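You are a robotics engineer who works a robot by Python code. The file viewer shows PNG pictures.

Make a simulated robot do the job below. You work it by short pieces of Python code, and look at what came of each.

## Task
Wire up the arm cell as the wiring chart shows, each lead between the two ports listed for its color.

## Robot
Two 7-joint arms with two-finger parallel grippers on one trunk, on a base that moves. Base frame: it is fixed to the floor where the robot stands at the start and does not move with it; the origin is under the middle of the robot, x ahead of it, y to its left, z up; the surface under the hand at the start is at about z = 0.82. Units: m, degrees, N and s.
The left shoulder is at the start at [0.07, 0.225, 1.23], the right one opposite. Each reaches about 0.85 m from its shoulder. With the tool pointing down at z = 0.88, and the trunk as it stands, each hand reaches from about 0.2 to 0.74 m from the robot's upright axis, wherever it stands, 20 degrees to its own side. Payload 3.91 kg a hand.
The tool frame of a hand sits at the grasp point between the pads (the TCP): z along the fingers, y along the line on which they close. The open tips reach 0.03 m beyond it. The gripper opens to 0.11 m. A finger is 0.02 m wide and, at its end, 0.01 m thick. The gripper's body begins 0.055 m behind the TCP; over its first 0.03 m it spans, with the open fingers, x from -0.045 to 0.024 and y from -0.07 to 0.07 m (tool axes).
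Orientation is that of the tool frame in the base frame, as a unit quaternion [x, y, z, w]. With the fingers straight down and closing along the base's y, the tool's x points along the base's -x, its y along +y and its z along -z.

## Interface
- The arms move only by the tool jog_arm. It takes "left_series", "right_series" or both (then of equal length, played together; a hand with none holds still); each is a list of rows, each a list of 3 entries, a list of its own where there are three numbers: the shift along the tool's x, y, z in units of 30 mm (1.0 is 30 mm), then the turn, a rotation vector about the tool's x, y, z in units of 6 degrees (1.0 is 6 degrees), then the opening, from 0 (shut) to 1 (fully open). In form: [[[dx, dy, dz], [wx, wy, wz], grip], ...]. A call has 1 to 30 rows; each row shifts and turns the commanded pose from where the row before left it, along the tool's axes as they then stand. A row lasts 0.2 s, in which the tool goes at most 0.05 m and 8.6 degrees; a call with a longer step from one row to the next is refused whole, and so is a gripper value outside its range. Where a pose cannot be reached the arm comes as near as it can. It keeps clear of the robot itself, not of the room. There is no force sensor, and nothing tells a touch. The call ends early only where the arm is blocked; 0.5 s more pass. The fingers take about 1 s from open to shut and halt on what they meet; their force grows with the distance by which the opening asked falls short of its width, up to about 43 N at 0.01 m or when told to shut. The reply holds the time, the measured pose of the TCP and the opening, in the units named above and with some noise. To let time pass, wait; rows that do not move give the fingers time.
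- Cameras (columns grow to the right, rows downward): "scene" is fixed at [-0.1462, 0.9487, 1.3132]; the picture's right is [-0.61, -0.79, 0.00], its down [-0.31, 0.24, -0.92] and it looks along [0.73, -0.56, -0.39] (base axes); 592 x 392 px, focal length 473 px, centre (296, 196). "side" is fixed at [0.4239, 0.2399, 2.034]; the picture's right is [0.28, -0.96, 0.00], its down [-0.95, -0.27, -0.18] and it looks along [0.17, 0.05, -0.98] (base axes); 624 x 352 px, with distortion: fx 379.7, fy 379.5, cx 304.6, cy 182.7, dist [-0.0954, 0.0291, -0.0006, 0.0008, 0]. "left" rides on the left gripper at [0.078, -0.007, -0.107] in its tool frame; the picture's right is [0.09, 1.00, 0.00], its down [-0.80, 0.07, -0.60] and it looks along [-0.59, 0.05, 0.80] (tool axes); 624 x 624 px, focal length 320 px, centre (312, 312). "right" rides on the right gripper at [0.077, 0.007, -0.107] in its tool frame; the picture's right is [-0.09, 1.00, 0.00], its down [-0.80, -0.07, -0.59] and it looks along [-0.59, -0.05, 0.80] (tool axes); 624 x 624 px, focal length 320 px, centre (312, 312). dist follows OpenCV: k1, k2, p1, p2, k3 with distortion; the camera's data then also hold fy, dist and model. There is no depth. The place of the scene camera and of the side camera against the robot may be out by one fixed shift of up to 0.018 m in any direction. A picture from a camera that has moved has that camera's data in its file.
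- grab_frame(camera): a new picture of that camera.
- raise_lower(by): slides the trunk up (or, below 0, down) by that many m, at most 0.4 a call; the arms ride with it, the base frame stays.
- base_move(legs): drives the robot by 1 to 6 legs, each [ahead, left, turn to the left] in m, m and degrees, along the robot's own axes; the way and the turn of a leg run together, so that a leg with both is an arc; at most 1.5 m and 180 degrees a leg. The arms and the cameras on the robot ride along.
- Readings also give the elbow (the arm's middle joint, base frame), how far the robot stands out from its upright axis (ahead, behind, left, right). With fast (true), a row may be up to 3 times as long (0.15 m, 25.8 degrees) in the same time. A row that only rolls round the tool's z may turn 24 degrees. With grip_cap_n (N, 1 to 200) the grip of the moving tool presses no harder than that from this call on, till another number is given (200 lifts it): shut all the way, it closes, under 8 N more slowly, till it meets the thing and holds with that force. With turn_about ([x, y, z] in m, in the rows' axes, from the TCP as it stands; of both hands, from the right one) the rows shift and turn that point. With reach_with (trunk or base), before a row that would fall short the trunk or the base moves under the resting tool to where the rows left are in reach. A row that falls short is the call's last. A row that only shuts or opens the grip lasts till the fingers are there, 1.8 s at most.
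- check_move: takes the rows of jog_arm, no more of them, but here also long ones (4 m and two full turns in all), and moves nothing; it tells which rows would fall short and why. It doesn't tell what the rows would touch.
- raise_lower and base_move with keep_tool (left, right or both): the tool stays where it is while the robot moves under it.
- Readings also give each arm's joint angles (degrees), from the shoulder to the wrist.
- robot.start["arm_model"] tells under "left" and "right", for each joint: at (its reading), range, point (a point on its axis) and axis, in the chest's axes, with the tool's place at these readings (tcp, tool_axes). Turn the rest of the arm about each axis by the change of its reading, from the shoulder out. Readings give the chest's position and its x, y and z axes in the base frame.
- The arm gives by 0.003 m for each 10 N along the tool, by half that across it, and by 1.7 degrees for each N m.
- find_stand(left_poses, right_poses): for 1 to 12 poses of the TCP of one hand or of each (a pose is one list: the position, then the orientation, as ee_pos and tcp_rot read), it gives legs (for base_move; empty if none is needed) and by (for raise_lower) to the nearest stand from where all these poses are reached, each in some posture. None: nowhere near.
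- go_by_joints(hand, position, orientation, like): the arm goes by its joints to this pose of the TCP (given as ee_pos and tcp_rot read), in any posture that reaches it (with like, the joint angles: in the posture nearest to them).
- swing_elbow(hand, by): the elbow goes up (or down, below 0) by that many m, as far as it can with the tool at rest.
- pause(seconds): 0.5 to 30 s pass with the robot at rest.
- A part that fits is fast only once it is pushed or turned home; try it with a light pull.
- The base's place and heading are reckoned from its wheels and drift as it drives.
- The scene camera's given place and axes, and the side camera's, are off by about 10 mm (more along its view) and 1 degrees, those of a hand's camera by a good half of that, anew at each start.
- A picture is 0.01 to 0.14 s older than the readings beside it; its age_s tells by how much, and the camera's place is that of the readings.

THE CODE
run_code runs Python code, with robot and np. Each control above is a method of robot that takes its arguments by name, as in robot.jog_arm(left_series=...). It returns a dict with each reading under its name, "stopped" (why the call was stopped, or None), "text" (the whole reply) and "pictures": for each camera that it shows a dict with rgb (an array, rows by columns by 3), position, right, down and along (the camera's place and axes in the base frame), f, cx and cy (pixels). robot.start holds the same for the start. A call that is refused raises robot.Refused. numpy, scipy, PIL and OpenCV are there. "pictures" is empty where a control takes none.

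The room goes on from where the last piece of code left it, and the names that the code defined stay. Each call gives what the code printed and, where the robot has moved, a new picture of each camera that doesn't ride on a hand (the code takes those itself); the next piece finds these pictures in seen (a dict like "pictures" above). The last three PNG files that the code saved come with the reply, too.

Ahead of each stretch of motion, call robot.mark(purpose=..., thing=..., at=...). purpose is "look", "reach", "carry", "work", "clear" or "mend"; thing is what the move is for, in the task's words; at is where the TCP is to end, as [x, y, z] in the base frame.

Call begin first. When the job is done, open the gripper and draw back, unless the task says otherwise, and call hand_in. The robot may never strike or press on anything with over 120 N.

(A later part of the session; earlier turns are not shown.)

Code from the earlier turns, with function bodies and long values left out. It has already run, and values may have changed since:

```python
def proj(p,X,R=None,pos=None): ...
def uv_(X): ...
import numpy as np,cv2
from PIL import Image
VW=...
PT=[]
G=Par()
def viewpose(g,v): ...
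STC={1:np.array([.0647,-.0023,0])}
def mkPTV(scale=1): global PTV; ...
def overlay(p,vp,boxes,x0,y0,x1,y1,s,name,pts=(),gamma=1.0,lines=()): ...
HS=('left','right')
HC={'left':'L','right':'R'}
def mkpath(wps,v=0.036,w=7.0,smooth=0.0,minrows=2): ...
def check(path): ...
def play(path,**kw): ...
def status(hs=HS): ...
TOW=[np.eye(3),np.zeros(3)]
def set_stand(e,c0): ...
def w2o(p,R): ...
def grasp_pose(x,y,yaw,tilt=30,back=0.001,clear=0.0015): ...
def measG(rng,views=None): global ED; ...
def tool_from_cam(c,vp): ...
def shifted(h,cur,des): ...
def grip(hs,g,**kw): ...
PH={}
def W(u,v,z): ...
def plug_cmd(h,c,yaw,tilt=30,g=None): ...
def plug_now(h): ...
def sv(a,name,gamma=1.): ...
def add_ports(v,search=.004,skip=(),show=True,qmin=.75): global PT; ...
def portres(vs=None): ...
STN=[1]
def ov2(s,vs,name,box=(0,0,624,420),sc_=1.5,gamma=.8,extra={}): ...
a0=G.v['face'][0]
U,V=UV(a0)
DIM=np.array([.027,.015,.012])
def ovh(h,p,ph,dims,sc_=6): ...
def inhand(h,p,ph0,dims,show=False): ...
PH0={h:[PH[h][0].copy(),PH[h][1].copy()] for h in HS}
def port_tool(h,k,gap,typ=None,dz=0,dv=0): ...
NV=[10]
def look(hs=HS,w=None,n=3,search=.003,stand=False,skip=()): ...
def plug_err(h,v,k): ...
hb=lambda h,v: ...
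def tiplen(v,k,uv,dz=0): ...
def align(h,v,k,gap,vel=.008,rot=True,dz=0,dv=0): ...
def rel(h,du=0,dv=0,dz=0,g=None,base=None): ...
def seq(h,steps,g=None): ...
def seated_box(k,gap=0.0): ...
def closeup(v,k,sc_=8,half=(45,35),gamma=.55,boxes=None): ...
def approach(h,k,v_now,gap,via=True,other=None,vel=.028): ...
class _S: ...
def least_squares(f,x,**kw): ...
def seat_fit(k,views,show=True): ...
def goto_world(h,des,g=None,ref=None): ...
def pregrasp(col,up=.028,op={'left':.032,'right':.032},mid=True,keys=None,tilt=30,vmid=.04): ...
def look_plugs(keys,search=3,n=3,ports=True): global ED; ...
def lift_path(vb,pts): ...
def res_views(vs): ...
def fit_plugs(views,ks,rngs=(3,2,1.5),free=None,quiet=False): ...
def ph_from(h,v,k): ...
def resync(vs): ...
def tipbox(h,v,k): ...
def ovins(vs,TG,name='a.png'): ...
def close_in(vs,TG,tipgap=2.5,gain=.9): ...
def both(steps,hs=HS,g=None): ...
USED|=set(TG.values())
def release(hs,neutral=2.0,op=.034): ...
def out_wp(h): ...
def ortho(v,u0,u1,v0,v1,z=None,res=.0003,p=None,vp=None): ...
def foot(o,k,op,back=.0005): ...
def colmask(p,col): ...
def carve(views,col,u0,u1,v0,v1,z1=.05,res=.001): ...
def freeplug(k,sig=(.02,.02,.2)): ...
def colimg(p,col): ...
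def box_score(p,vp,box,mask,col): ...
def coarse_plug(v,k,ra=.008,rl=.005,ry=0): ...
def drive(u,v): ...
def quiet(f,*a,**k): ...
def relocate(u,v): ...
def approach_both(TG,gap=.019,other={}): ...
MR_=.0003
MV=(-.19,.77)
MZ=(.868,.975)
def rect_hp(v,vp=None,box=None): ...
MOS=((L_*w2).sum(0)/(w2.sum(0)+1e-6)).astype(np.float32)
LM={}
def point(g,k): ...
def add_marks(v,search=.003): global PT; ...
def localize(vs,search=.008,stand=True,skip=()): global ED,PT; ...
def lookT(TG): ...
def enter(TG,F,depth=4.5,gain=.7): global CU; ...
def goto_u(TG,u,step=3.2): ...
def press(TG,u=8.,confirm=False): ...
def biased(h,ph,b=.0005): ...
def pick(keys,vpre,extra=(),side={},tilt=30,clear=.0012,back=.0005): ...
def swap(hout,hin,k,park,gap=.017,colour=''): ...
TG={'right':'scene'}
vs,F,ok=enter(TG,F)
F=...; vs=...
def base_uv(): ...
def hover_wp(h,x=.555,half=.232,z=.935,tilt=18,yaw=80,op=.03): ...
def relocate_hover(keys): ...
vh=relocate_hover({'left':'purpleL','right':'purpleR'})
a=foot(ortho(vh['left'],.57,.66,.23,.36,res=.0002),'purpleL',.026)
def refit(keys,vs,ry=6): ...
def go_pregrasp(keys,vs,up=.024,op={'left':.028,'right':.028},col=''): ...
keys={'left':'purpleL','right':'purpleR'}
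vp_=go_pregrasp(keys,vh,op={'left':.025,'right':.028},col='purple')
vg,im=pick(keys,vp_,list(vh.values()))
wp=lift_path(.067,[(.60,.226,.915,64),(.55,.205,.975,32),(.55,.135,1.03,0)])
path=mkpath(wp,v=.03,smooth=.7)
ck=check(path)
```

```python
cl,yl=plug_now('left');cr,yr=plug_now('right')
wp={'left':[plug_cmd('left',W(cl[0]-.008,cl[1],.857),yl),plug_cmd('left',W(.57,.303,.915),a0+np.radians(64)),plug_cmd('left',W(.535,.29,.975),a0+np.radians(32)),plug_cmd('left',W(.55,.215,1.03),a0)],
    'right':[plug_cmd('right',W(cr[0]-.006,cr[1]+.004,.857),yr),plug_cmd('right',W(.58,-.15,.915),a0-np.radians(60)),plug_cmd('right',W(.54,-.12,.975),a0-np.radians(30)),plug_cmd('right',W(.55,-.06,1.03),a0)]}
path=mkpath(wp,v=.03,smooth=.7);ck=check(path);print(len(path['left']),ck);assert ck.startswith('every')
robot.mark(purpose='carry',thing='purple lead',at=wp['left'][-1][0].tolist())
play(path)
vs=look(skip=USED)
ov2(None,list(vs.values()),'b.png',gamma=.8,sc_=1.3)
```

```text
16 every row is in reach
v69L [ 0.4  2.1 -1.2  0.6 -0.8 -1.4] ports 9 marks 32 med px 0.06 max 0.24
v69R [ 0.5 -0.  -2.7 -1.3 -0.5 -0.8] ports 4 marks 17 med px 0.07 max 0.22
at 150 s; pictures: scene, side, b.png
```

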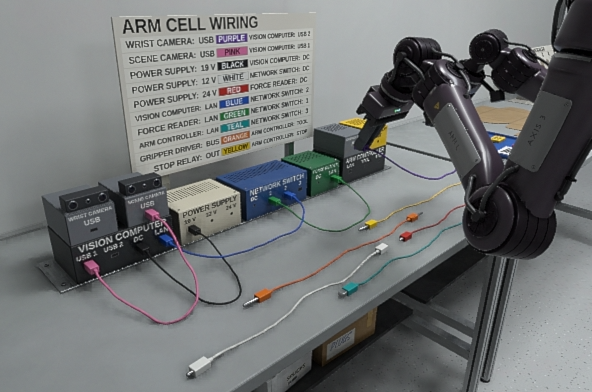

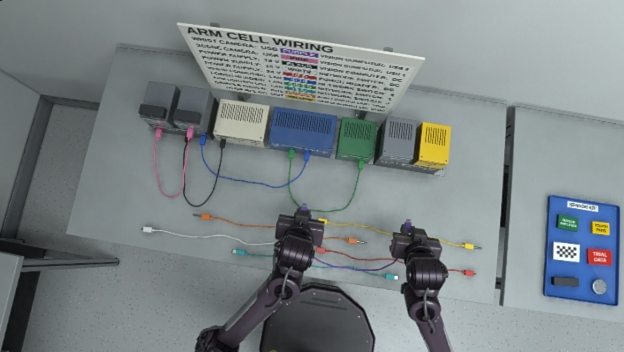

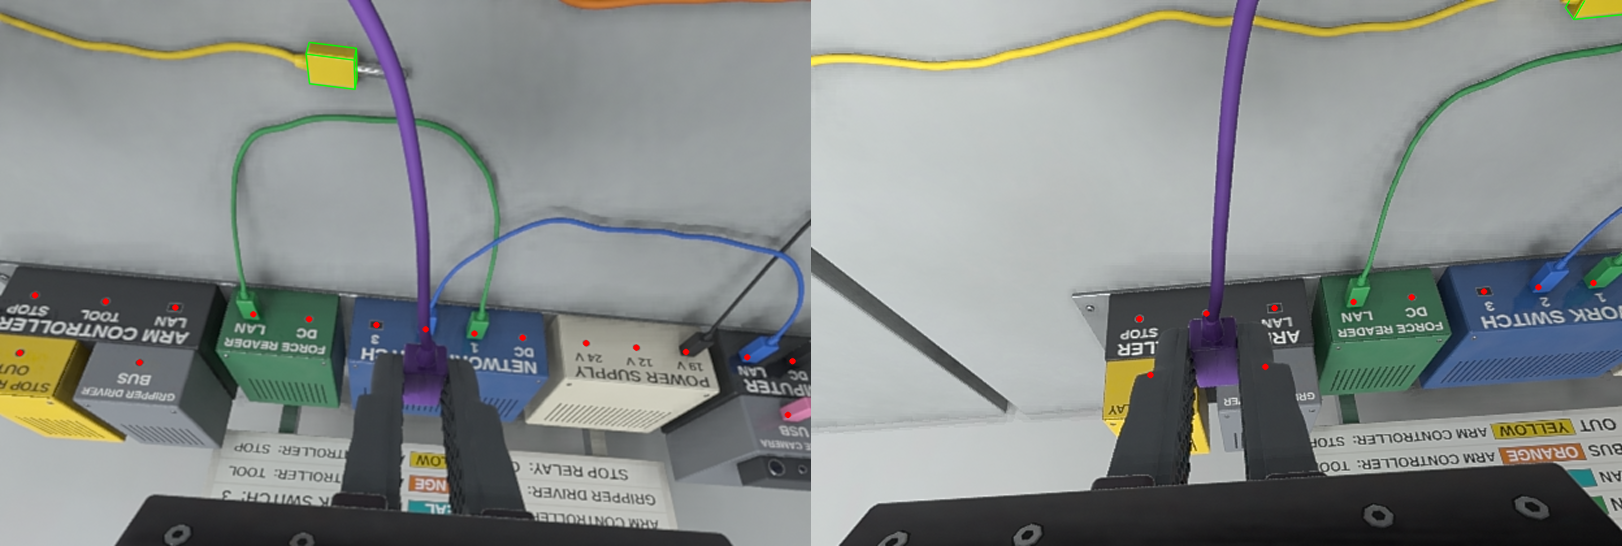

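```python
robot.mark(purpose='carry',thing='purple lead',at=w2o(*port_tool('right','usb2',0))[0].tolist())
vs=relocate(.065,.695)
for h in HS: PH[h]=inhand(h,VW[vs[h]][0],PH0[h],DIM,True)
TG={'right':'usb2'}
path=approach_both(TG,.016,{'left':[plug_cmd('left',W(.65,.875,1.0),a0),plug_cmd('left',W(.68,.875,.955),a0),plug_cmd('left',W(.685,.875,.95),a0)]})
play(path);status()
vs,F=lookT(TG)
quiet(close_in,vs,TG,2.0,.7)
vs,F=lookT(TG)
ovins(vs,TG);ov2(None,[vs['right']],'b.png',sc_=1.3)
```

```text
leg [0.011 0.622 0.   ] base now [0.065  0.6977 0.    ] -0.75
st7 [-0.0016  0.0064 -0.0003]
v70L [-0.5  1.3 -0.8  0.2  0.1  0.8] ports 2 marks 21 med px 0.07 max 0.21
v70R [-0.9 -1.1 -1.  -0.2  0.6 -1.1] ports 6 marks 31 med px 0.03 max 0.22
left in hand [ 0.67 -0.11 31.01] shift [-0.13 -0.11] [-0.01 -0.59  0.05] n 61 med 0.57
right in hand [-1.05 -0.03 29.36] shift [-0.6  -0.03] [ 0.03  0.22 -0.21] n 93 med 0.7
11 every row is in reach
left err(u,v,z)mm [ 1.29  1.92 -0.27] rot [-0.32 -0.16 -0.01] read-cam [ 1.5  0.5 -0.1] w 0.0148 [13.1, -0.4, -8.6, 96.0, 16.0, -78.6, -6.5]
right err(u,v,z)mm [-0.98  1.6   1.3 ] rot [-0.07  0.05  0.24] read-cam [ 0.3  0.8 -0.1] w 0.0147 [28.5, -7.5, -30.8, 60.5, 14.4, -61.9, 16.8]
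chest [-0.0079, 0.6969, 1.3317] base [-0.0147, 0.6971, 5.7] t 156.1
Traceback (most recent call last):
  File "code74", line 8, in <module>
    vs,F=lookT(TG)
         ~~~~~^^^^
  File "code64", line 4, in lookT
    for v in vs.values(): assert v in PTV and len(PTV[v][0])>=3,'few landmarks'
                                 ^^^^^^^^^^^^^^^^^^^^^^^^^^^^^^
AssertionError: few landmarks
at 156 s; pictures: scene, side
```

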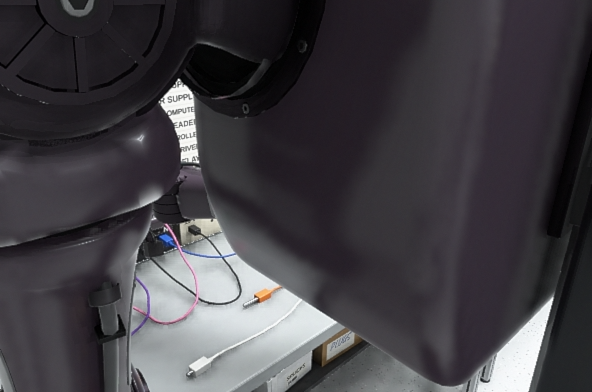

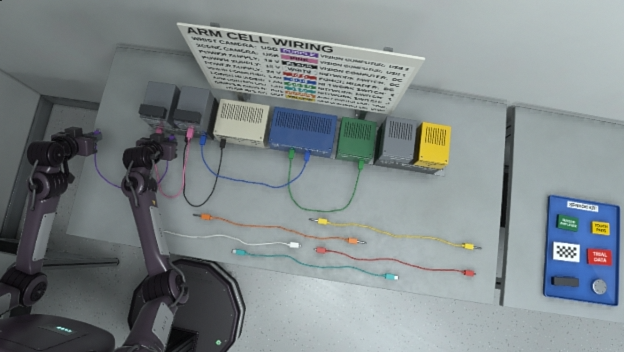

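```python
v='v%dR'%NV[0];print(v,[t[1] for t in PT if t[0]==v])
Image.fromarray(overlay(VW[v][0],viewpose(G.v,v),[],0,120,624,400,2.5,None,[point(G.v,k) for k in LM],gamma=.7)).save('a.png')
```

```text
v71R ['l_vclan']
at 156 s; pictures: a.png
```

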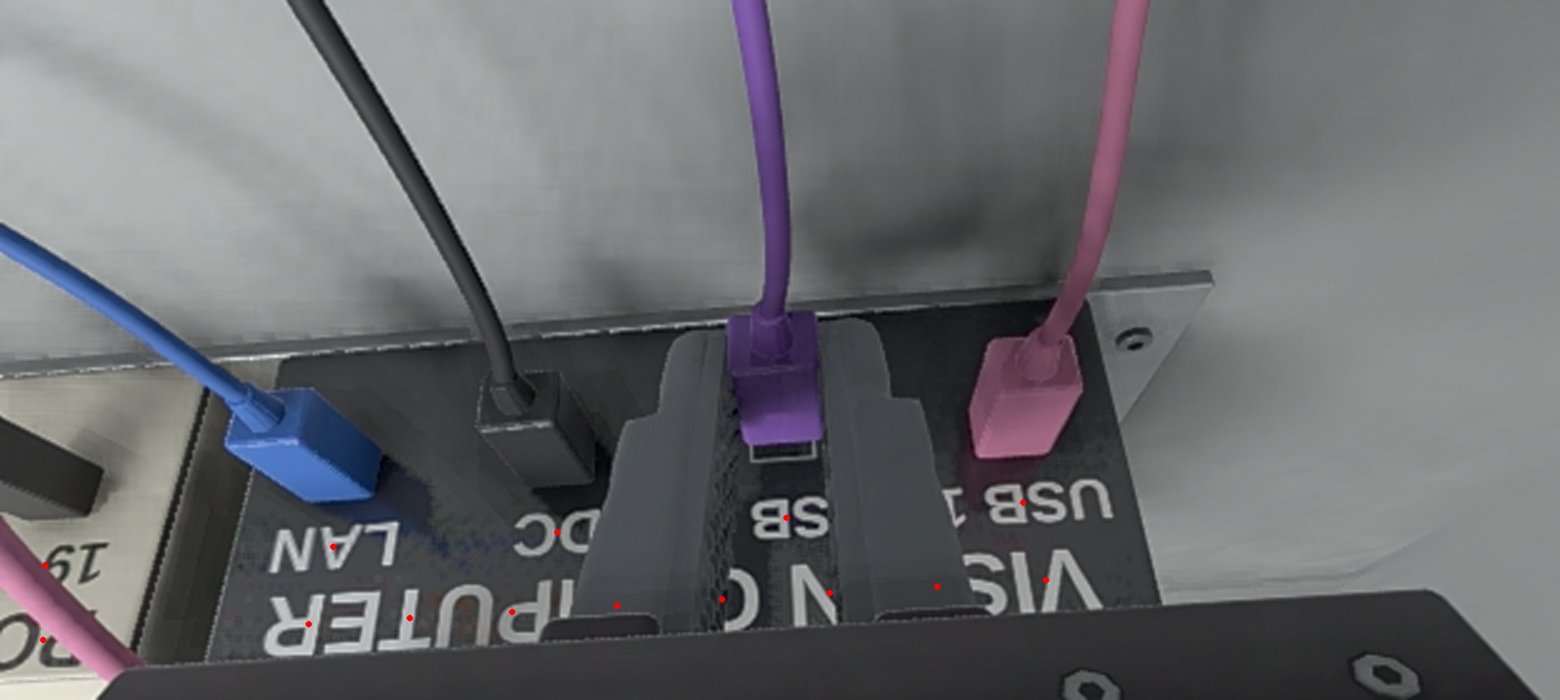

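```python
def addLM(k,v_,z_,hw,hh): LM[k]=(MV[1]-round((MV[1]-v_)/MR_)*MR_,MZ[1]-round((MZ[1]-z_)/MR_)*MR_,round(hw/MR_)*MR_,round(hh/MR_)*MR_)
for k in('usb1','usb2'):
    for i,d in enumerate((-.0135,.0135)): addLM('m%d_'%i+k,float(G.v[k][0])+d,.878,.0066,.0066)
def add_marks(v,search=.003):
    global PT
    vp=viewpose(G.v,v);p=VW[v][0];n=int(round(search/MR_));got=[]
    for k,(v_,z_,hw,hh) in LM.items():
        X=point(G.v,k);c0=proj(p,X,*vp)
        if (X-vp[1])@vp[0][:,2]<.05 or not((c0>8).all() and (c0<616).all()):continue
        g,ok,rs_=rect_hp(v,vp,(v_-hw-n*MR_,v_+hw+n*MR_,z_-hh-n*MR_,z_+hh+n*MR_))
        if rs_.max()>.0019:continue
        x0=int(round((MV[1]-v_-hw)/MR_));y0=int(round((MZ[1]-z_-hh)/MR_));H_,W_=g.shape[0]-2*n,g.shape[1]-2*n
        sb_=max(.5,rs_.mean()/MR_*.35);T=cv2.GaussianBlur(MOS[max(0,y0-10):y0+H_+10,x0-10:x0+W_+10],(0,0),sb_)[min(10,y0):min(10,y0)+H_,10:10+W_]
        m=cv2.erode(ok.astype(np.uint8),np.ones((7,7),np.uint8))[n:n+H_,n:n+W_].astype(np.float32)
        if m.mean()<.5:continue
        gy,gx=np.gradient(T);A=np.array([[np.sum(m*gx*gx),np.sum(m*gx*gy)],[np.sum(m*gx*gy),np.sum(m*gy*gy)]])
        if np.linalg.eigvalsh(A)[0]<6:continue
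        cc_=np.nan_to_num(cv2.matchTemplate(g,np.ascontiguousarray(T),cv2.TM_CCOEFF_NORMED,mask=m),nan=0,posinf=0,neginf=0);j,i=np.unravel_index(cc_.argmax(),cc_.shape)
        if cc_[j,i]<.88 or min(i,j)<1 or i>=cc_.shape[1]-1 or j>=cc_.shape[0]-1:continue
        sub=lambda a,b,c:.5*(a-c)/(a-2*b+c)
        dx=(i+sub(*cc_[j,i-1:i+2])-n)*MR_;dy=(j+sub(*cc_[j-1:j+2,i])-n)*MR_
        PT.append((v,k,proj(p,X-V*dx-[0,0,dy],*vp),.3));got.append(k)
    return got
vs={'right':v};localize([v],.003,False,USED|{'usb2'});print(PTV[v][0])
F={'right':plug_err('right',v,'usb2')}
ovins(vs,TG)
for k in('vclan','vcdc','usb1'): seat_fit(k,[v])
```

```text
v71R [-0.3 -0.4  0.1 -0.7  0.3 -0.4] ports 0 marks 9 med px 0.07 max 0.29
['l_usb1', 'l_usb2', 'l_vcdc', 'l_vclan', 'T0_vc', 'T5_vc', 'T6_vc', 'T7_vc', 'm1_usb1']
right usb2 front(u,v,z) [-17.31   0.96   1.7 ] tip [-7.81  0.99  1.69] rpy [-0.07  0.04  0.21]
vclan ['v71R'] t [-1.13  0.22  0.35] +- 0.24 r [-0.9 -1.9  0.6] 135 0.29
vcdc ['v71R'] t [-0.12 -0.05 -0.02] +- 0.31 r [-1.  -0.6 -0.2] 112 0.36
usb1 ['v71R'] t [-0.93 -0.79  0.52] +- 0.32 r [-0.6 -1.4 -1. ] 123 0.42
at 156 s; pictures: a.png
```

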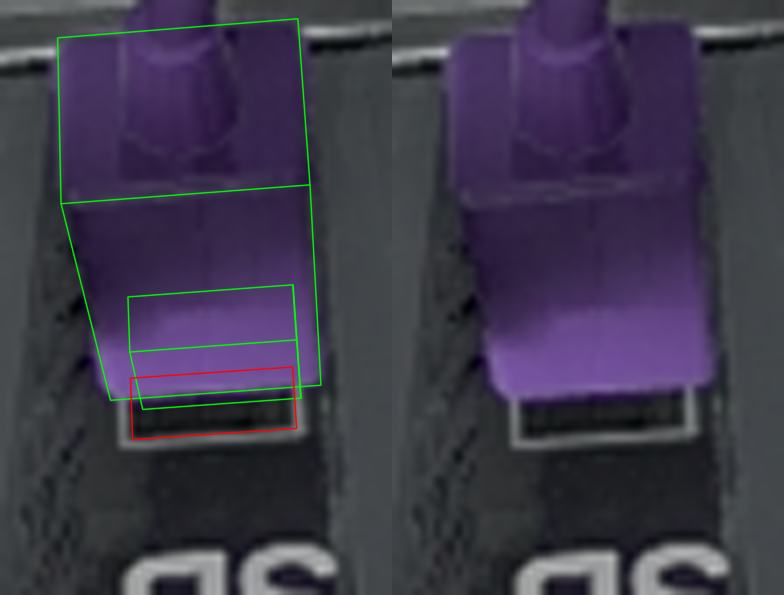

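```python
quiet(close_in,vs,TG,2.0,.8)
vs,F=lookT(TG)
assert np.abs(F['right'][1:]).max()<1.5
robot.mark(purpose='work',thing='purple lead',at=w2o(*port_tool('right','usb2',0))[0].tolist())
vs,F,ok=enter(TG,F);print(ok)
if ok: vs,F=press(TG,7.5)
```

```text
right usb2 front(u,v,z) [-10.43   1.15  -0.68] tip [-0.93  1.18 -0.7 ] rpy [-0.09  0.09  0.18]
right usb2 front(u,v,z) [-7.51 -0.17  0.54] tip [ 1.99 -0.13  0.5 ] rpy [-0.12  0.22  0.2 ]
True
right usb2 front(u,v,z) [-1.01 -0.07  0.59] tip [ 8.49 -0.03  0.44] rpy [-0.23  0.89  0.24]
right usb2 front(u,v,z) [-1.01 -0.02  0.53] tip [ 8.49 -0.01  0.58] rpy [-0.07 -0.29  0.09]
home and holding
at 160 s; pictures: scene, side
```

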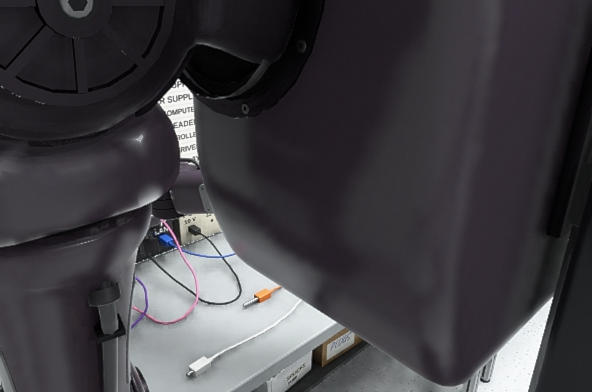

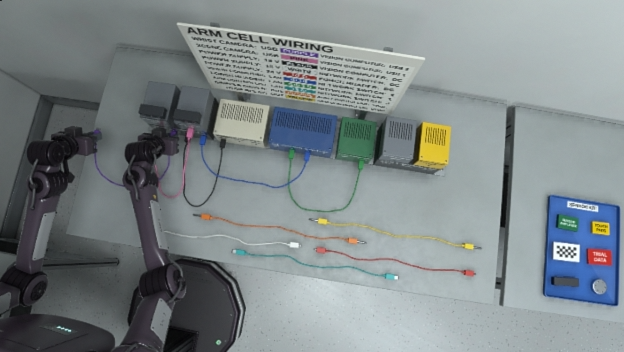

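```python
def swap(hout,hin,k,parks,gap=.017,colour=''):
    robot.mark(purpose='clear',thing=colour+' lead',at=parks[-1][0].tolist())
    release([hout]);o=out_wp(hout)
    vi=quiet(look,[hin],skip=USED)[hin];cur=tool_from_cam(HC[hin],viewpose(G.v,vi));PH[hin]=inhand(hin,VW[vi][0],PH0[hin],DIM,True)
    a=shifted(hin,cur,port_tool(hin,k,gap+.012,dz=.010));b=shifted(hin,cur,port_tool(hin,k,gap))
    wp={hout:[o]+parks+[parks[-1]],hin:[None]*len(parks)+[a,b]}
    path=mkpath(wp,v=.028,smooth=.45);ck=check(path);print(len(path[hin]),ck);assert ck.startswith('every')
    robot.mark(purpose='carry',thing=colour+' lead',at=w2o(*port_tool(hin,k,0))[0].tolist())
    play(path)
swap('right','left','wrist',[plug_cmd('right',W(.675,.665,.96),a0),plug_cmd('right',W(.61,.50,.975),a0-np.radians(15))],colour='purple')
TG={'left':'wrist'}
vs,F=lookT(TG)
quiet(close_in,vs,TG,2.2,.7)
vs,F=lookT(TG)
ovins(vs,TG)
assert np.abs(F['left'][1:]).max()<1.5
robot.mark(purpose='work',thing='purple lead',at=w2o(*port_tool('left','wrist',0))[0].tolist())
vs,F,ok=enter(TG,F);print(ok)
if ok: vs,F=press(TG,7.5)
ov2(None,[vs['left']],'b.png',sc_=1.3)
```

```text
left in hand [ 0.67 -0.07 31.01] shift [-0.14 -0.07] [-0.01 -0.58  0.08] n 61 med 0.71
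14 every row is in reach
left wrist front(u,v,z) [-16.3   -0.66   0.55] tip [-6.8  -0.65  0.51] rpy [0.49 0.28 0.08]
left wrist front(u,v,z) [-12.09   0.05  -0.71] tip [-2.59  0.06 -0.74] rpy [0.49 0.17 0.06]
left wrist front(u,v,z) [-7.25  0.11 -0.74] tip [ 2.25  0.11 -0.81] rpy [ 0.23  0.39 -0.02]
True
left wrist front(u,v,z) [ 0.16 -0.33 -0.59] tip [ 9.65 -0.33 -0.74] rpy [0.21 0.9  0.02]
left wrist front(u,v,z) [ 0.07 -0.31 -0.67] tip [ 9.57 -0.32 -0.63] rpy [ 0.09 -0.23 -0.09]
home and holding
at 169 s; pictures: scene, side, a.png, b.png
```

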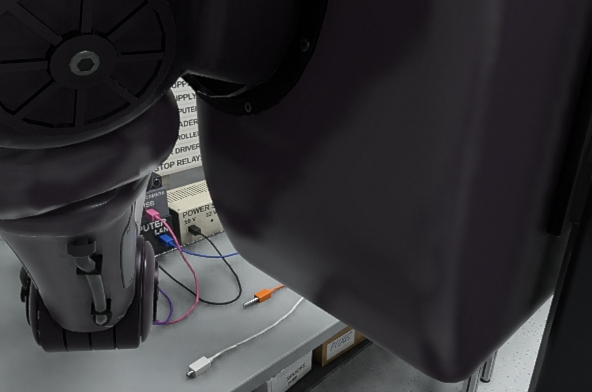

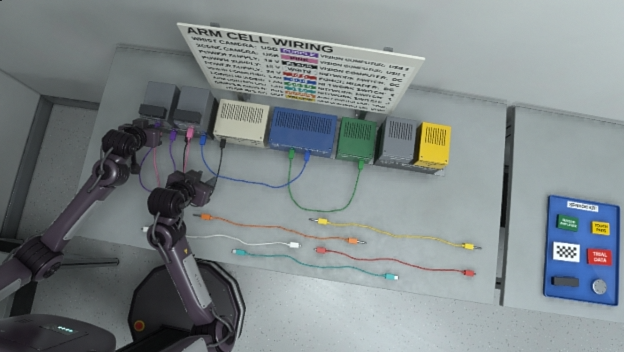

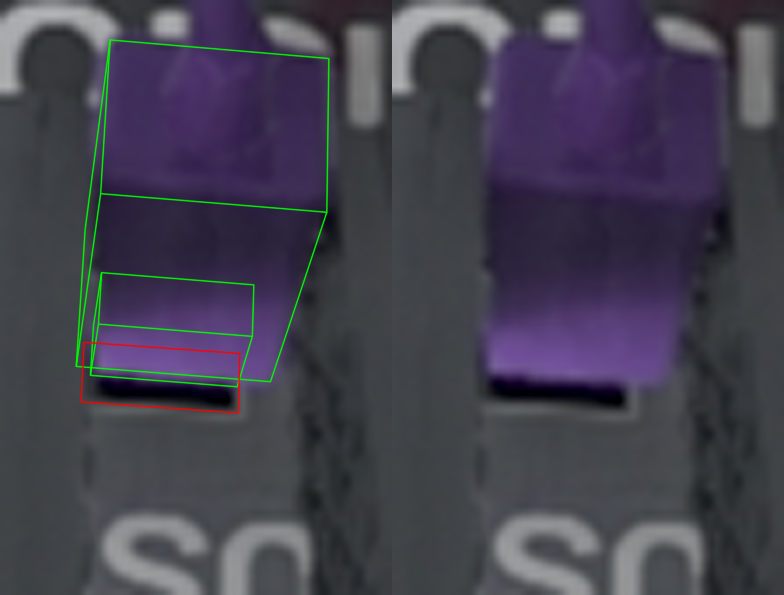

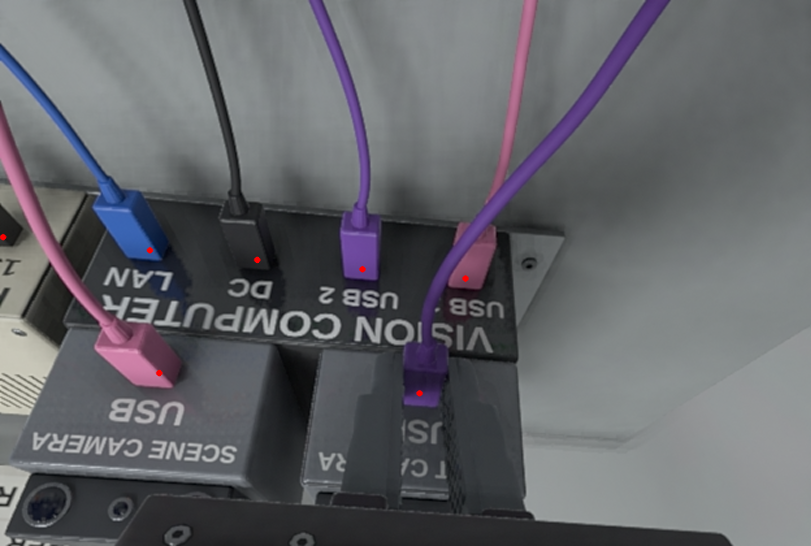

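```python
robot.mark(purpose='clear',thing='purple lead',at=W(.68,.72,.99).tolist())
release(['left'])
wp={'left':[out_wp('left'),plug_cmd('left',W(.66,.82,.975),a0+np.radians(35),26),hover_wp('left')],'right':[None,plug_cmd('right',W(.615,.48,.96),a0-np.radians(45),24),hover_wp('right')]}
path=mkpath(wp,smooth=.9);ck=check(path);print(len(path['left']),ck);assert ck.startswith('every')
play(path)
robot.mark(purpose='reach',thing='white lead',at=W(.434,.69,.855).tolist())
drive(-.105,.467)
keys={'left':'whiteL','right':'whiteR'}
vh=relocate_hover(keys);refit(keys,vh)
ov2(None,list(vh.values()),'a.png',sc_=1.3)
```

```text
15 every row is in reach
leg [-0.168 -0.235  0.933] base now [-0.1057  0.4644  0.    ] -0.03
coarse [array([0.0004, 0.0011]), array([-0.0013,  0.0069])]
st8 [-0.0012  0.007  -0.0003] [-0.1052  0.4649  0.    ]
whiteL [0.4331 0.7003] 93.6
whiteR [0.4621 0.2317] -86.4
at 176 s; pictures: scene, side, a.png
```

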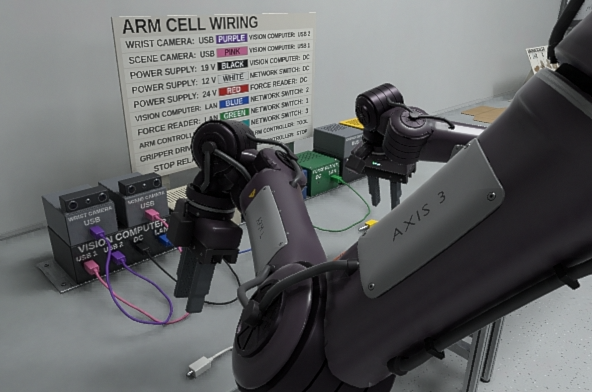

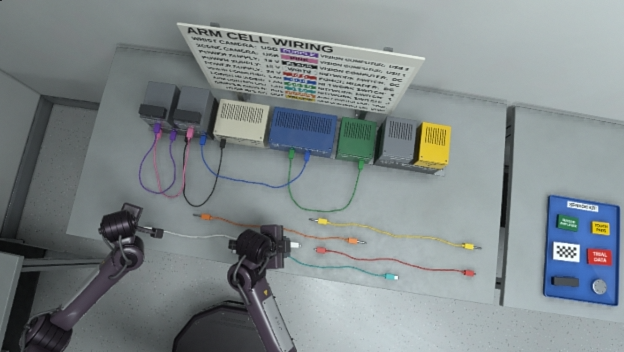

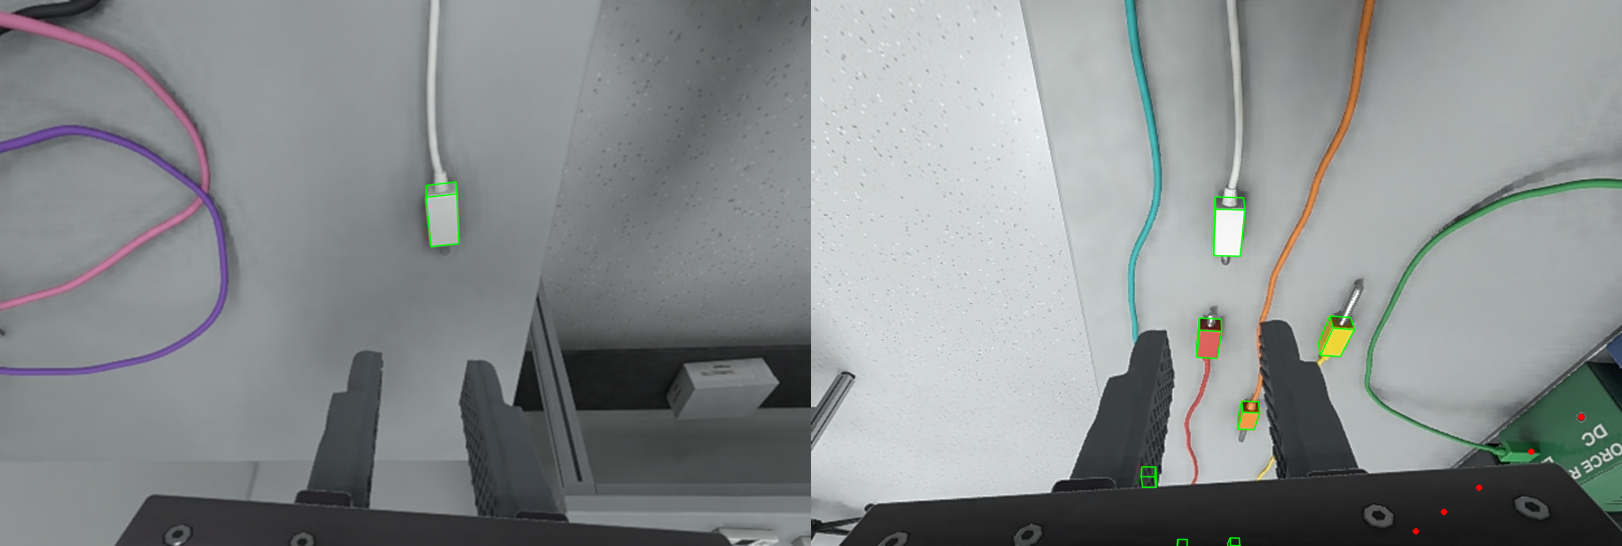

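```python
vp_=go_pregrasp(keys,vh,col='white')
vg,im=pick(keys,vp_,list(vh.values()));Image.fromarray(im).save('a.png')
def std_lift(col,x=.565):
    b=base_uv();cl,_=plug_now('left');cr,_=plug_now('right');vb=(cl[1]+cr[1])/2;wp={}
    for h,sg,c in(('left',1,cl),('right',-1,cr)):
        yaw=plug_now(h)[1];u1=b[0]+x
        wp[h]=[plug_cmd(h,W(c[0],c[1]-sg*.003,c[2]+.028),yaw),plug_cmd(h,W(c[0]*.6+u1*.4,vb+sg*.208,.92),a0+sg*np.radians(55)),plug_cmd(h,W(u1,vb+sg*.13,1.015),a0)]
    path=mkpath(wp,v=.034,smooth=.8);ck=check(path);print(len(path['left']),ck);assert ck.startswith('every')
    robot.mark(purpose='carry',thing=col+' lead',at=wp['left'][-1][0].tolist());play(path)
std_lift('white')
```

```text
every row is in reach
left before closing [-0.07  0.23 30.4 ]
right before closing [-1.14 -0.33 30.86]
left in hand [-0.26 -0.08 30.28] shift [-0.23 -0.08] [ 0.01 -0.29 -0.03] n 49 med 1.75
left width 0.015
right in hand [-1.59  0.02 30.6 ] shift [-0.52  0.02] [ 0.02 -0.12 -0.17] n 94 med 0.63
right width 0.0149
17 every row is in reach
at 184 s; pictures: scene, side, a.png
```

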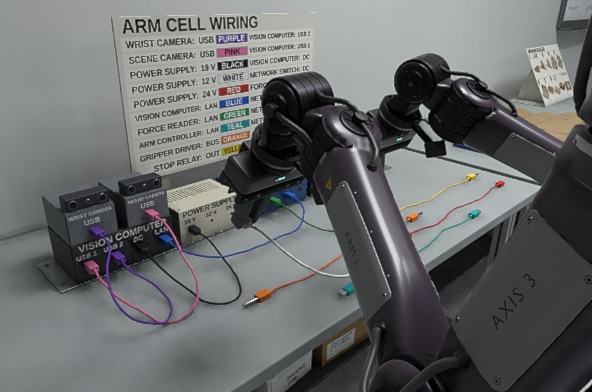

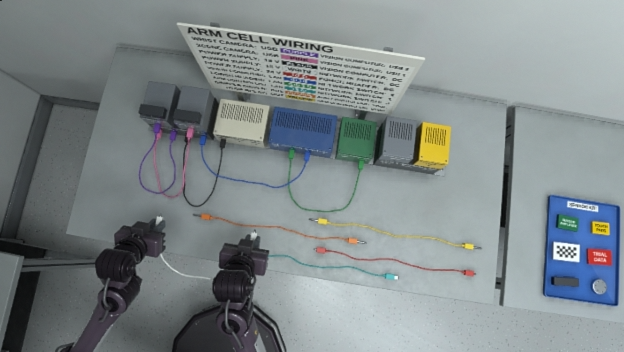

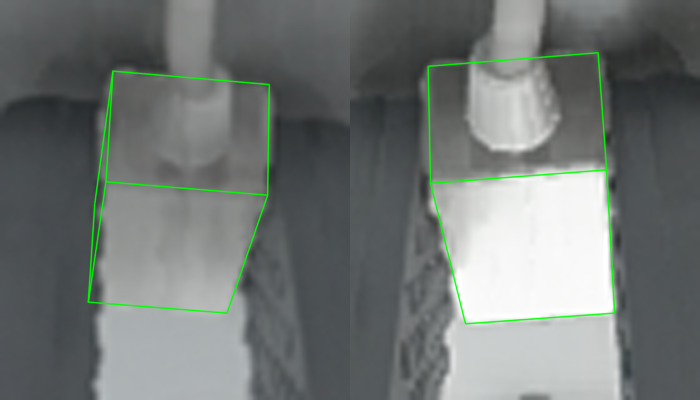

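```python
robot.mark(purpose='carry',thing='white lead',at=w2o(*port_tool('left','12',0))[0].tolist())
vs=relocate(.06,.395)
for h in HS: PH[h]=inhand(h,VW[vs[h]][0],PH0[h],DIM,True)
TG={'left':'12'}
path=approach_both(TG,.0145,{'right':[plug_cmd('right',W(.665,.265,.97),a0),plug_cmd('right',W(.685,.265,.925),a0),plug_cmd('right',W(.69,.265,.92),a0)]})
play(path)
vs,F=lookT(TG)
ovins(vs,TG)
def seat(TG,vs,F,col,u=7.5,confirm=False):
    if any(np.abs(F[h][1:]).max()>1.6 for h in TG):
        quiet(close_in,vs,TG,1.8,.7);vs,F=lookT(TG)
    assert all(np.abs(F[h][1:]).max()<1.7 for h in TG)
    h=list(TG)[0];robot.mark(purpose='work',thing=col+' lead',at=w2o(*port_tool(h,TG[h],0))[0].tolist())
    vs,F,ok=enter(TG,F);assert ok,'did not enter'
    return press(TG,u,confirm)
vs,F=seat(TG,vs,F,'white')
```

```text
leg [ 0.165 -0.07   0.   ] base now [0.0599 0.3941 0.    ] -0.04
st9 [-0.0017  0.0079  0.0012]
v85L [-0.3  0.4  1.   0.2  0.1  0.1] ports 3 marks 35 med px 0.06 max 0.2
v85R [ 0.8 -0.2 -0.6 -0.2 -0.9  0.3] ports 7 marks 32 med px 0.07 max 0.31
left in hand [-0.61 -0.28 30.07] shift [-0.63 -0.28] [-0.   -0.39  0.07] n 53 med 0.6
right in hand [-1.74 -0.02 30.52] shift [-0.68 -0.02] [ 0.01 -0.5  -0.15] n 93 med 0.67
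9 every row is in reach
left 12 front(u,v,z) [-13.91  -1.11  -0.03] tip [-4.21 -1.09 -0.01] rpy [ 0.13 -0.08  0.09]
left 12 front(u,v,z) [-7.85 -0.16  0.55] tip [ 1.85 -0.14  0.51] rpy [0.15 0.27 0.1 ]
left 12 front(u,v,z) [-1.12 -0.22  0.59] tip [ 8.58 -0.19  0.46] rpy [0.21 0.75 0.16]
left 12 front(u,v,z) [-1.21 -0.18  0.53] tip [ 8.49 -0.16  0.58] rpy [ 0.07 -0.31  0.12]
home and holding
at 192 s; pictures: scene, side, a.png
```

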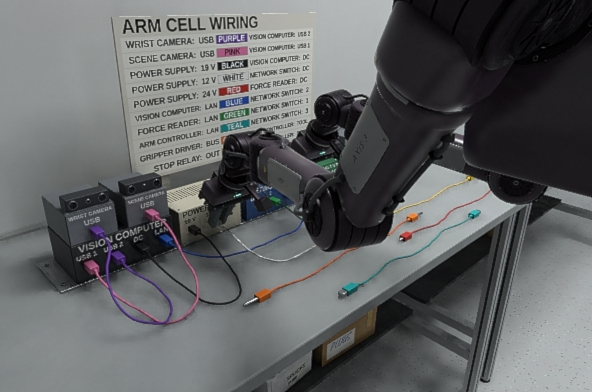

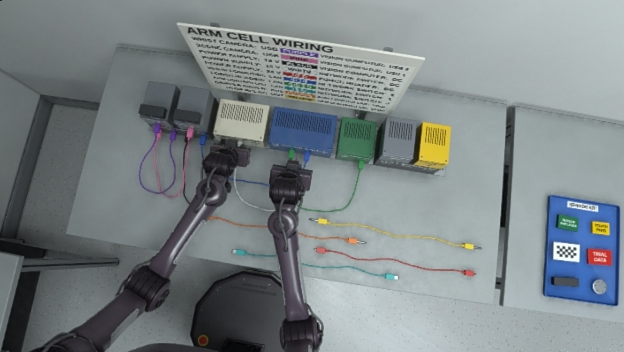

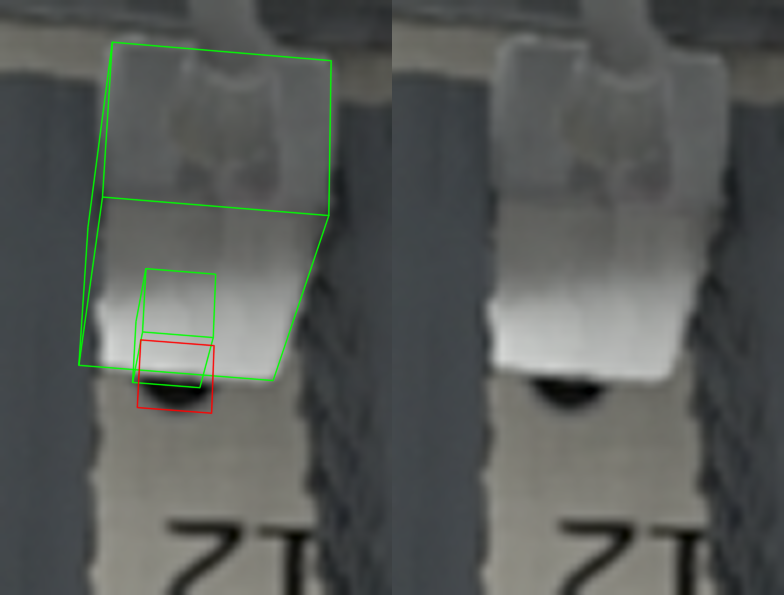

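```python
def swap(hout,hin,k,parks,gap=.017,colour=''):
    robot.mark(purpose='clear',thing=colour+' lead',at=parks[-1][0].tolist())
    release([hout]);o=out_wp(hout)
    vi=quiet(look,[hin],skip=USED)[hin];cur=tool_from_cam(HC[hin],viewpose(G.v,vi));PH[hin]=inhand(hin,VW[vi][0],PH0[hin],DIM,True)
    a=shifted(hin,cur,port_tool(hin,k,gap+.014,dz=.022));b=shifted(hin,cur,port_tool(hin,k,gap))
    wp={hout:[o]+parks+[parks[-1]],hin:[None]*len(parks)+[a,b]}
    path=mkpath(wp,v=.028,smooth=.45);ck=check(path);print(len(path[hin]),ck);assert ck.startswith('every')
    robot.mark(purpose='carry',thing=colour+' lead',at=w2o(*port_tool(hin,k,0))[0].tolist())
    play(path)
swap('left','right','nsdc',[plug_cmd('left',W(.645,.56,.95),a0+np.radians(15))],gap=.0145,colour='white')
TG={'right':'nsdc'}
vs,F=lookT(TG)
vs,F=seat(TG,vs,F,'white')
ov2(None,[vs['right']],'b.png',sc_=1.3)
```

```text
right in hand [-1.73  0.   30.53] shift [-0.68  0.  ] [ 0.01 -0.54 -0.17] n 93 med 0.7
10 every row is in reach
right nsdc front(u,v,z) [-15.07  -0.7   -0.49] tip [-5.37 -0.68 -0.53] rpy [0.34 0.25 0.11]
right nsdc front(u,v,z) [-6.44  0.01 -0.61] tip [ 3.26  0.03 -0.7 ] rpy [0.31 0.58 0.14]
right nsdc front(u,v,z) [ 0.43  0.07 -0.49] tip [10.12  0.07 -0.72] rpy [0.2  1.4  0.02]
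right nsdc front(u,v,z) [ 0.16 -0.01 -0.44] tip [ 9.86  0.02 -0.51] rpy [0.36 0.42 0.18]
home and holding
at 199 s; pictures: scene, side, b.png
```

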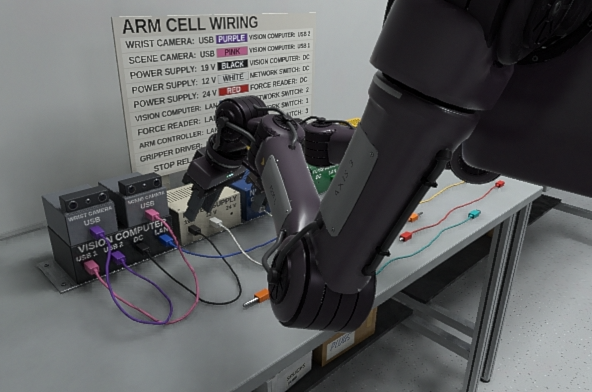

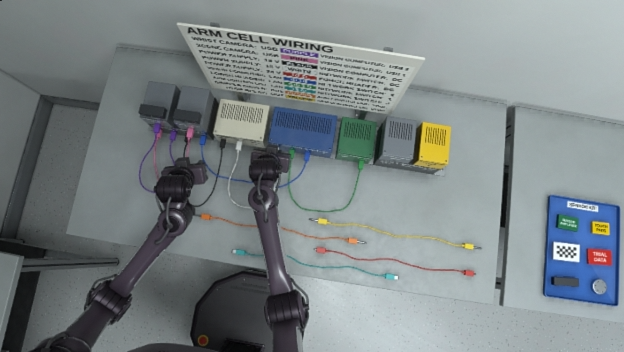

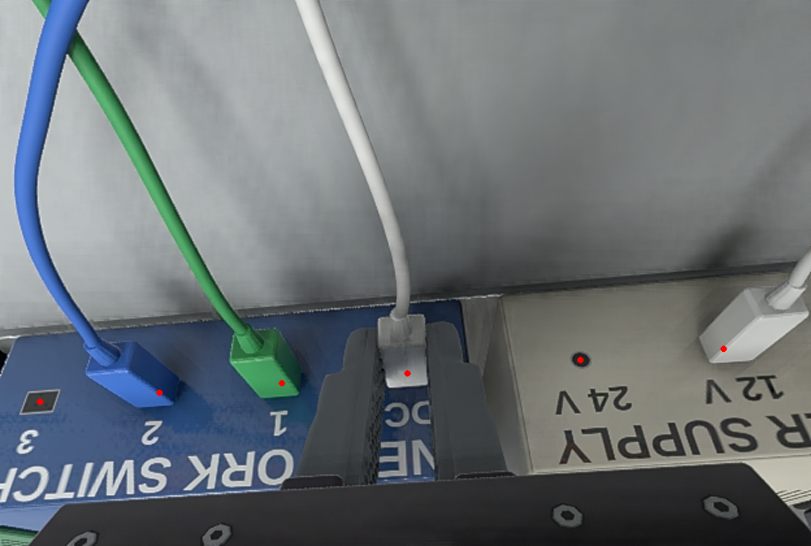

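```python
robot.mark(purpose='clear',thing='white lead',at=W(.68,.32,.93).tolist())
release(['right'])
kw=dict(x=.52,z=.925,tilt=16,yaw=78)
wp={'right':[out_wp('right'),plug_cmd('right',W(.65,.25,.94),a0-np.radians(35),25),hover_wp('right',half=.215,**kw)],'left':[None,plug_cmd('left',W(.62,.60,.945),a0+np.radians(45),24),hover_wp('left',half=.26,**kw)]}
path=mkpath(wp,smooth=.9);ck=check(path);print(len(path['left']),ck);assert ck.startswith('every')
play(path)
robot.mark(purpose='reach',thing='yellow lead',at=W(.55,.145,.855).tolist())
drive(.04,-.112)
keys={'left':'yellowL','right':'yellowR'}
vh=relocate_hover(keys);refit(keys,vh)
ov2(None,list(vh.values()),'a.png',sc_=1.3)
a=foot(ortho(vh['left'],.50,.60,.10,.22,res=.0002),'yellowL',.026);Image.fromarray(a).save('b.png')
```

```text
15 every row is in reach
leg [-0.02  -0.507  0.   ] base now [ 0.0443 -0.1178  0.    ] 0.65
coarse [array([-0.0013, -0.0021]), array([-0.0005, -0.0011])]
st10 [-0.0017  0.006   0.0026] [ 0.0435 -0.1197  0.    ]
yellowL [0.5487 0.156 ] 90.3
yellowR [ 0.542  -0.3147] -91.4
at 207 s; pictures: scene, side, a.png, b.png
```

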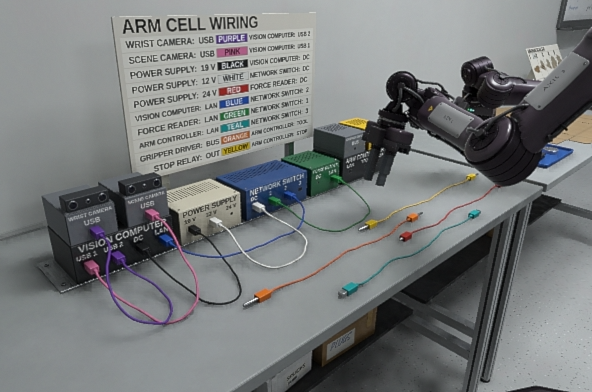

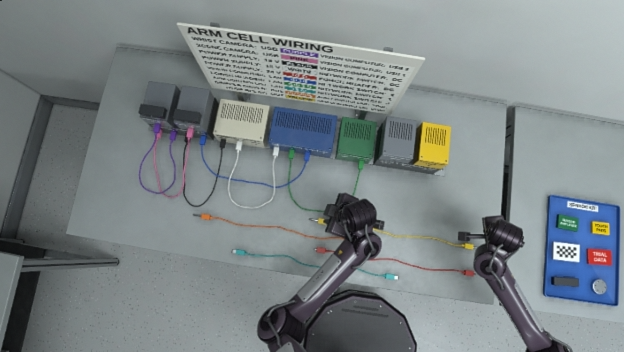

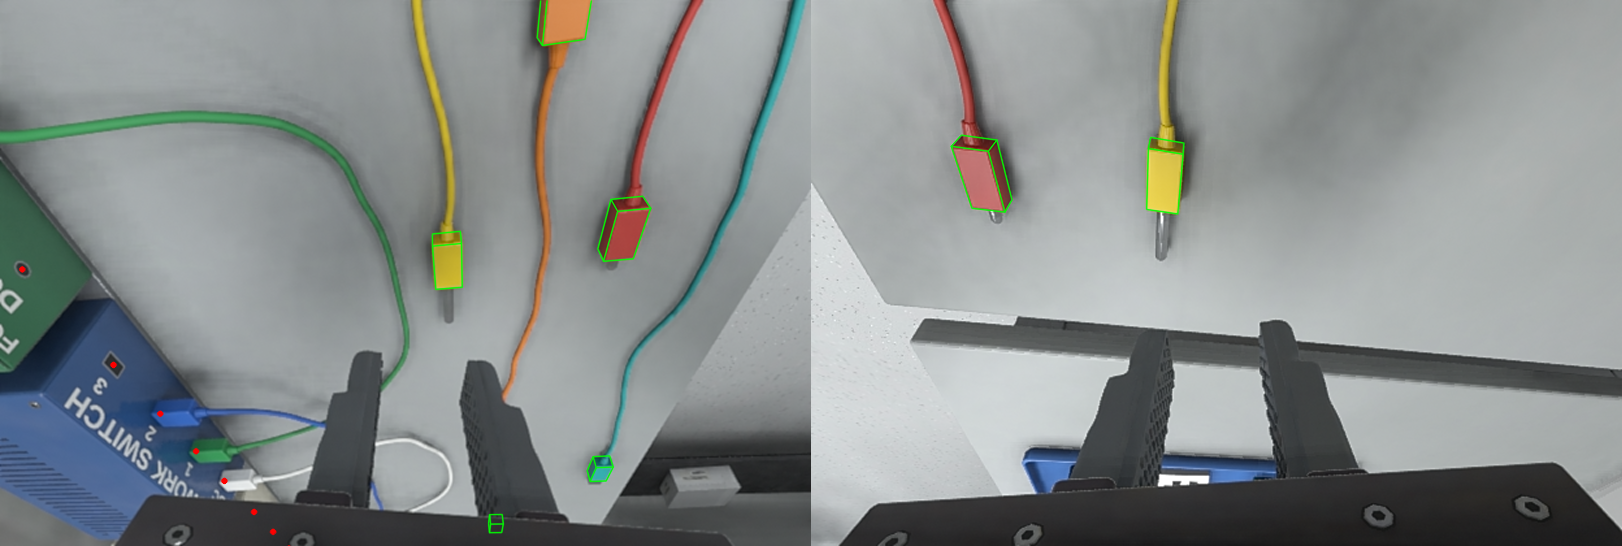

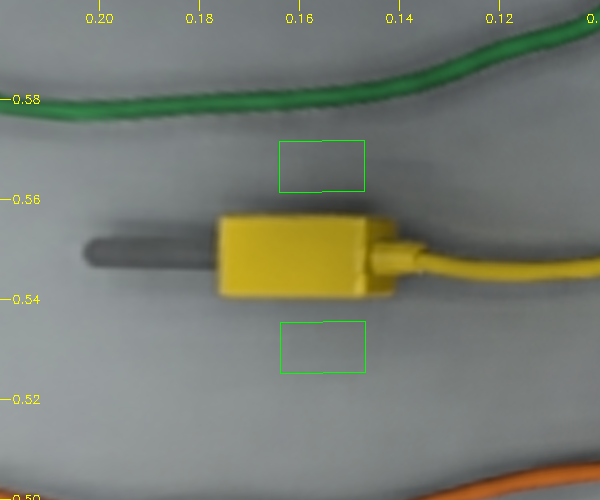

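```python
vp_=go_pregrasp(keys,vh,op={'left':.026,'right':.028},col='yellow')
vg,im=pick(keys,vp_,list(vh.values()));Image.fromarray(im).save('a.png')
wp={}
for h,sg,(v1_,v2_) in(('left',1,(.11,-.03)),('right',-1,(-.305,-.29))):
    c,yaw=plug_now(h)
    wp[h]=[plug_cmd(h,W(c[0],c[1]-sg*.003,c[2]+.028),yaw),plug_cmd(h,W(.56,v1_,.92),a0+sg*np.radians(55)),plug_cmd(h,W(.61,v2_,1.0),a0)]
path=mkpath(wp,v=.034,smooth=.8);ck=check(path);print(len(path['left']),ck);assert ck.startswith('every')
robot.mark(purpose='carry',thing='yellow lead',at=wp['left'][-1][0].tolist());play(path)
vs=look(search=.004,stand=True,skip=USED);resync(vs)
for h in HS: PH[h]=inhand(h,VW[vs[h]][0],PH0[h],DIM,True)
ovins(vs,{'left':'stop','right':'out'},'b.png')
```

```text
every row is in reach
left before closing [-0.65  0.59 31.04]
right before closing [-1.49  0.83 29.66]
left in hand [-1.    0.08 30.82] shift [-0.41  0.08] [-0.02 -0.31  0.07] n 54 med 0.88
left width 0.015
right in hand [-1.58  0.03 29.61] shift [-0.1   0.03] [ 0.02  0.02 -0.18] n 93 med 0.54
right width 0.0149
16 every row is in reach
st10 [-0.0025  0.0069  0.0003]
v98L [-1.1 -0.   0.3  0.   0.   0.2] ports 5 marks 25 med px 0.05 max 0.24
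v98R [ 0.   0.6  0.6 -0.1  0.2 -0.3] ports 5 marks 16 med px 0.07 max 0.45
left in hand [-1.12 -0.24 30.74] shift [-0.56 -0.24] [-0.02 -0.09  0.09] n 53 med 0.63
right in hand [-1.34  0.02 29.75] shift [0.17 0.02] [ 0.02  0.04 -0.12] n 93 med 0.53
at 215 s; pictures: scene, side, a.png, b.png
```

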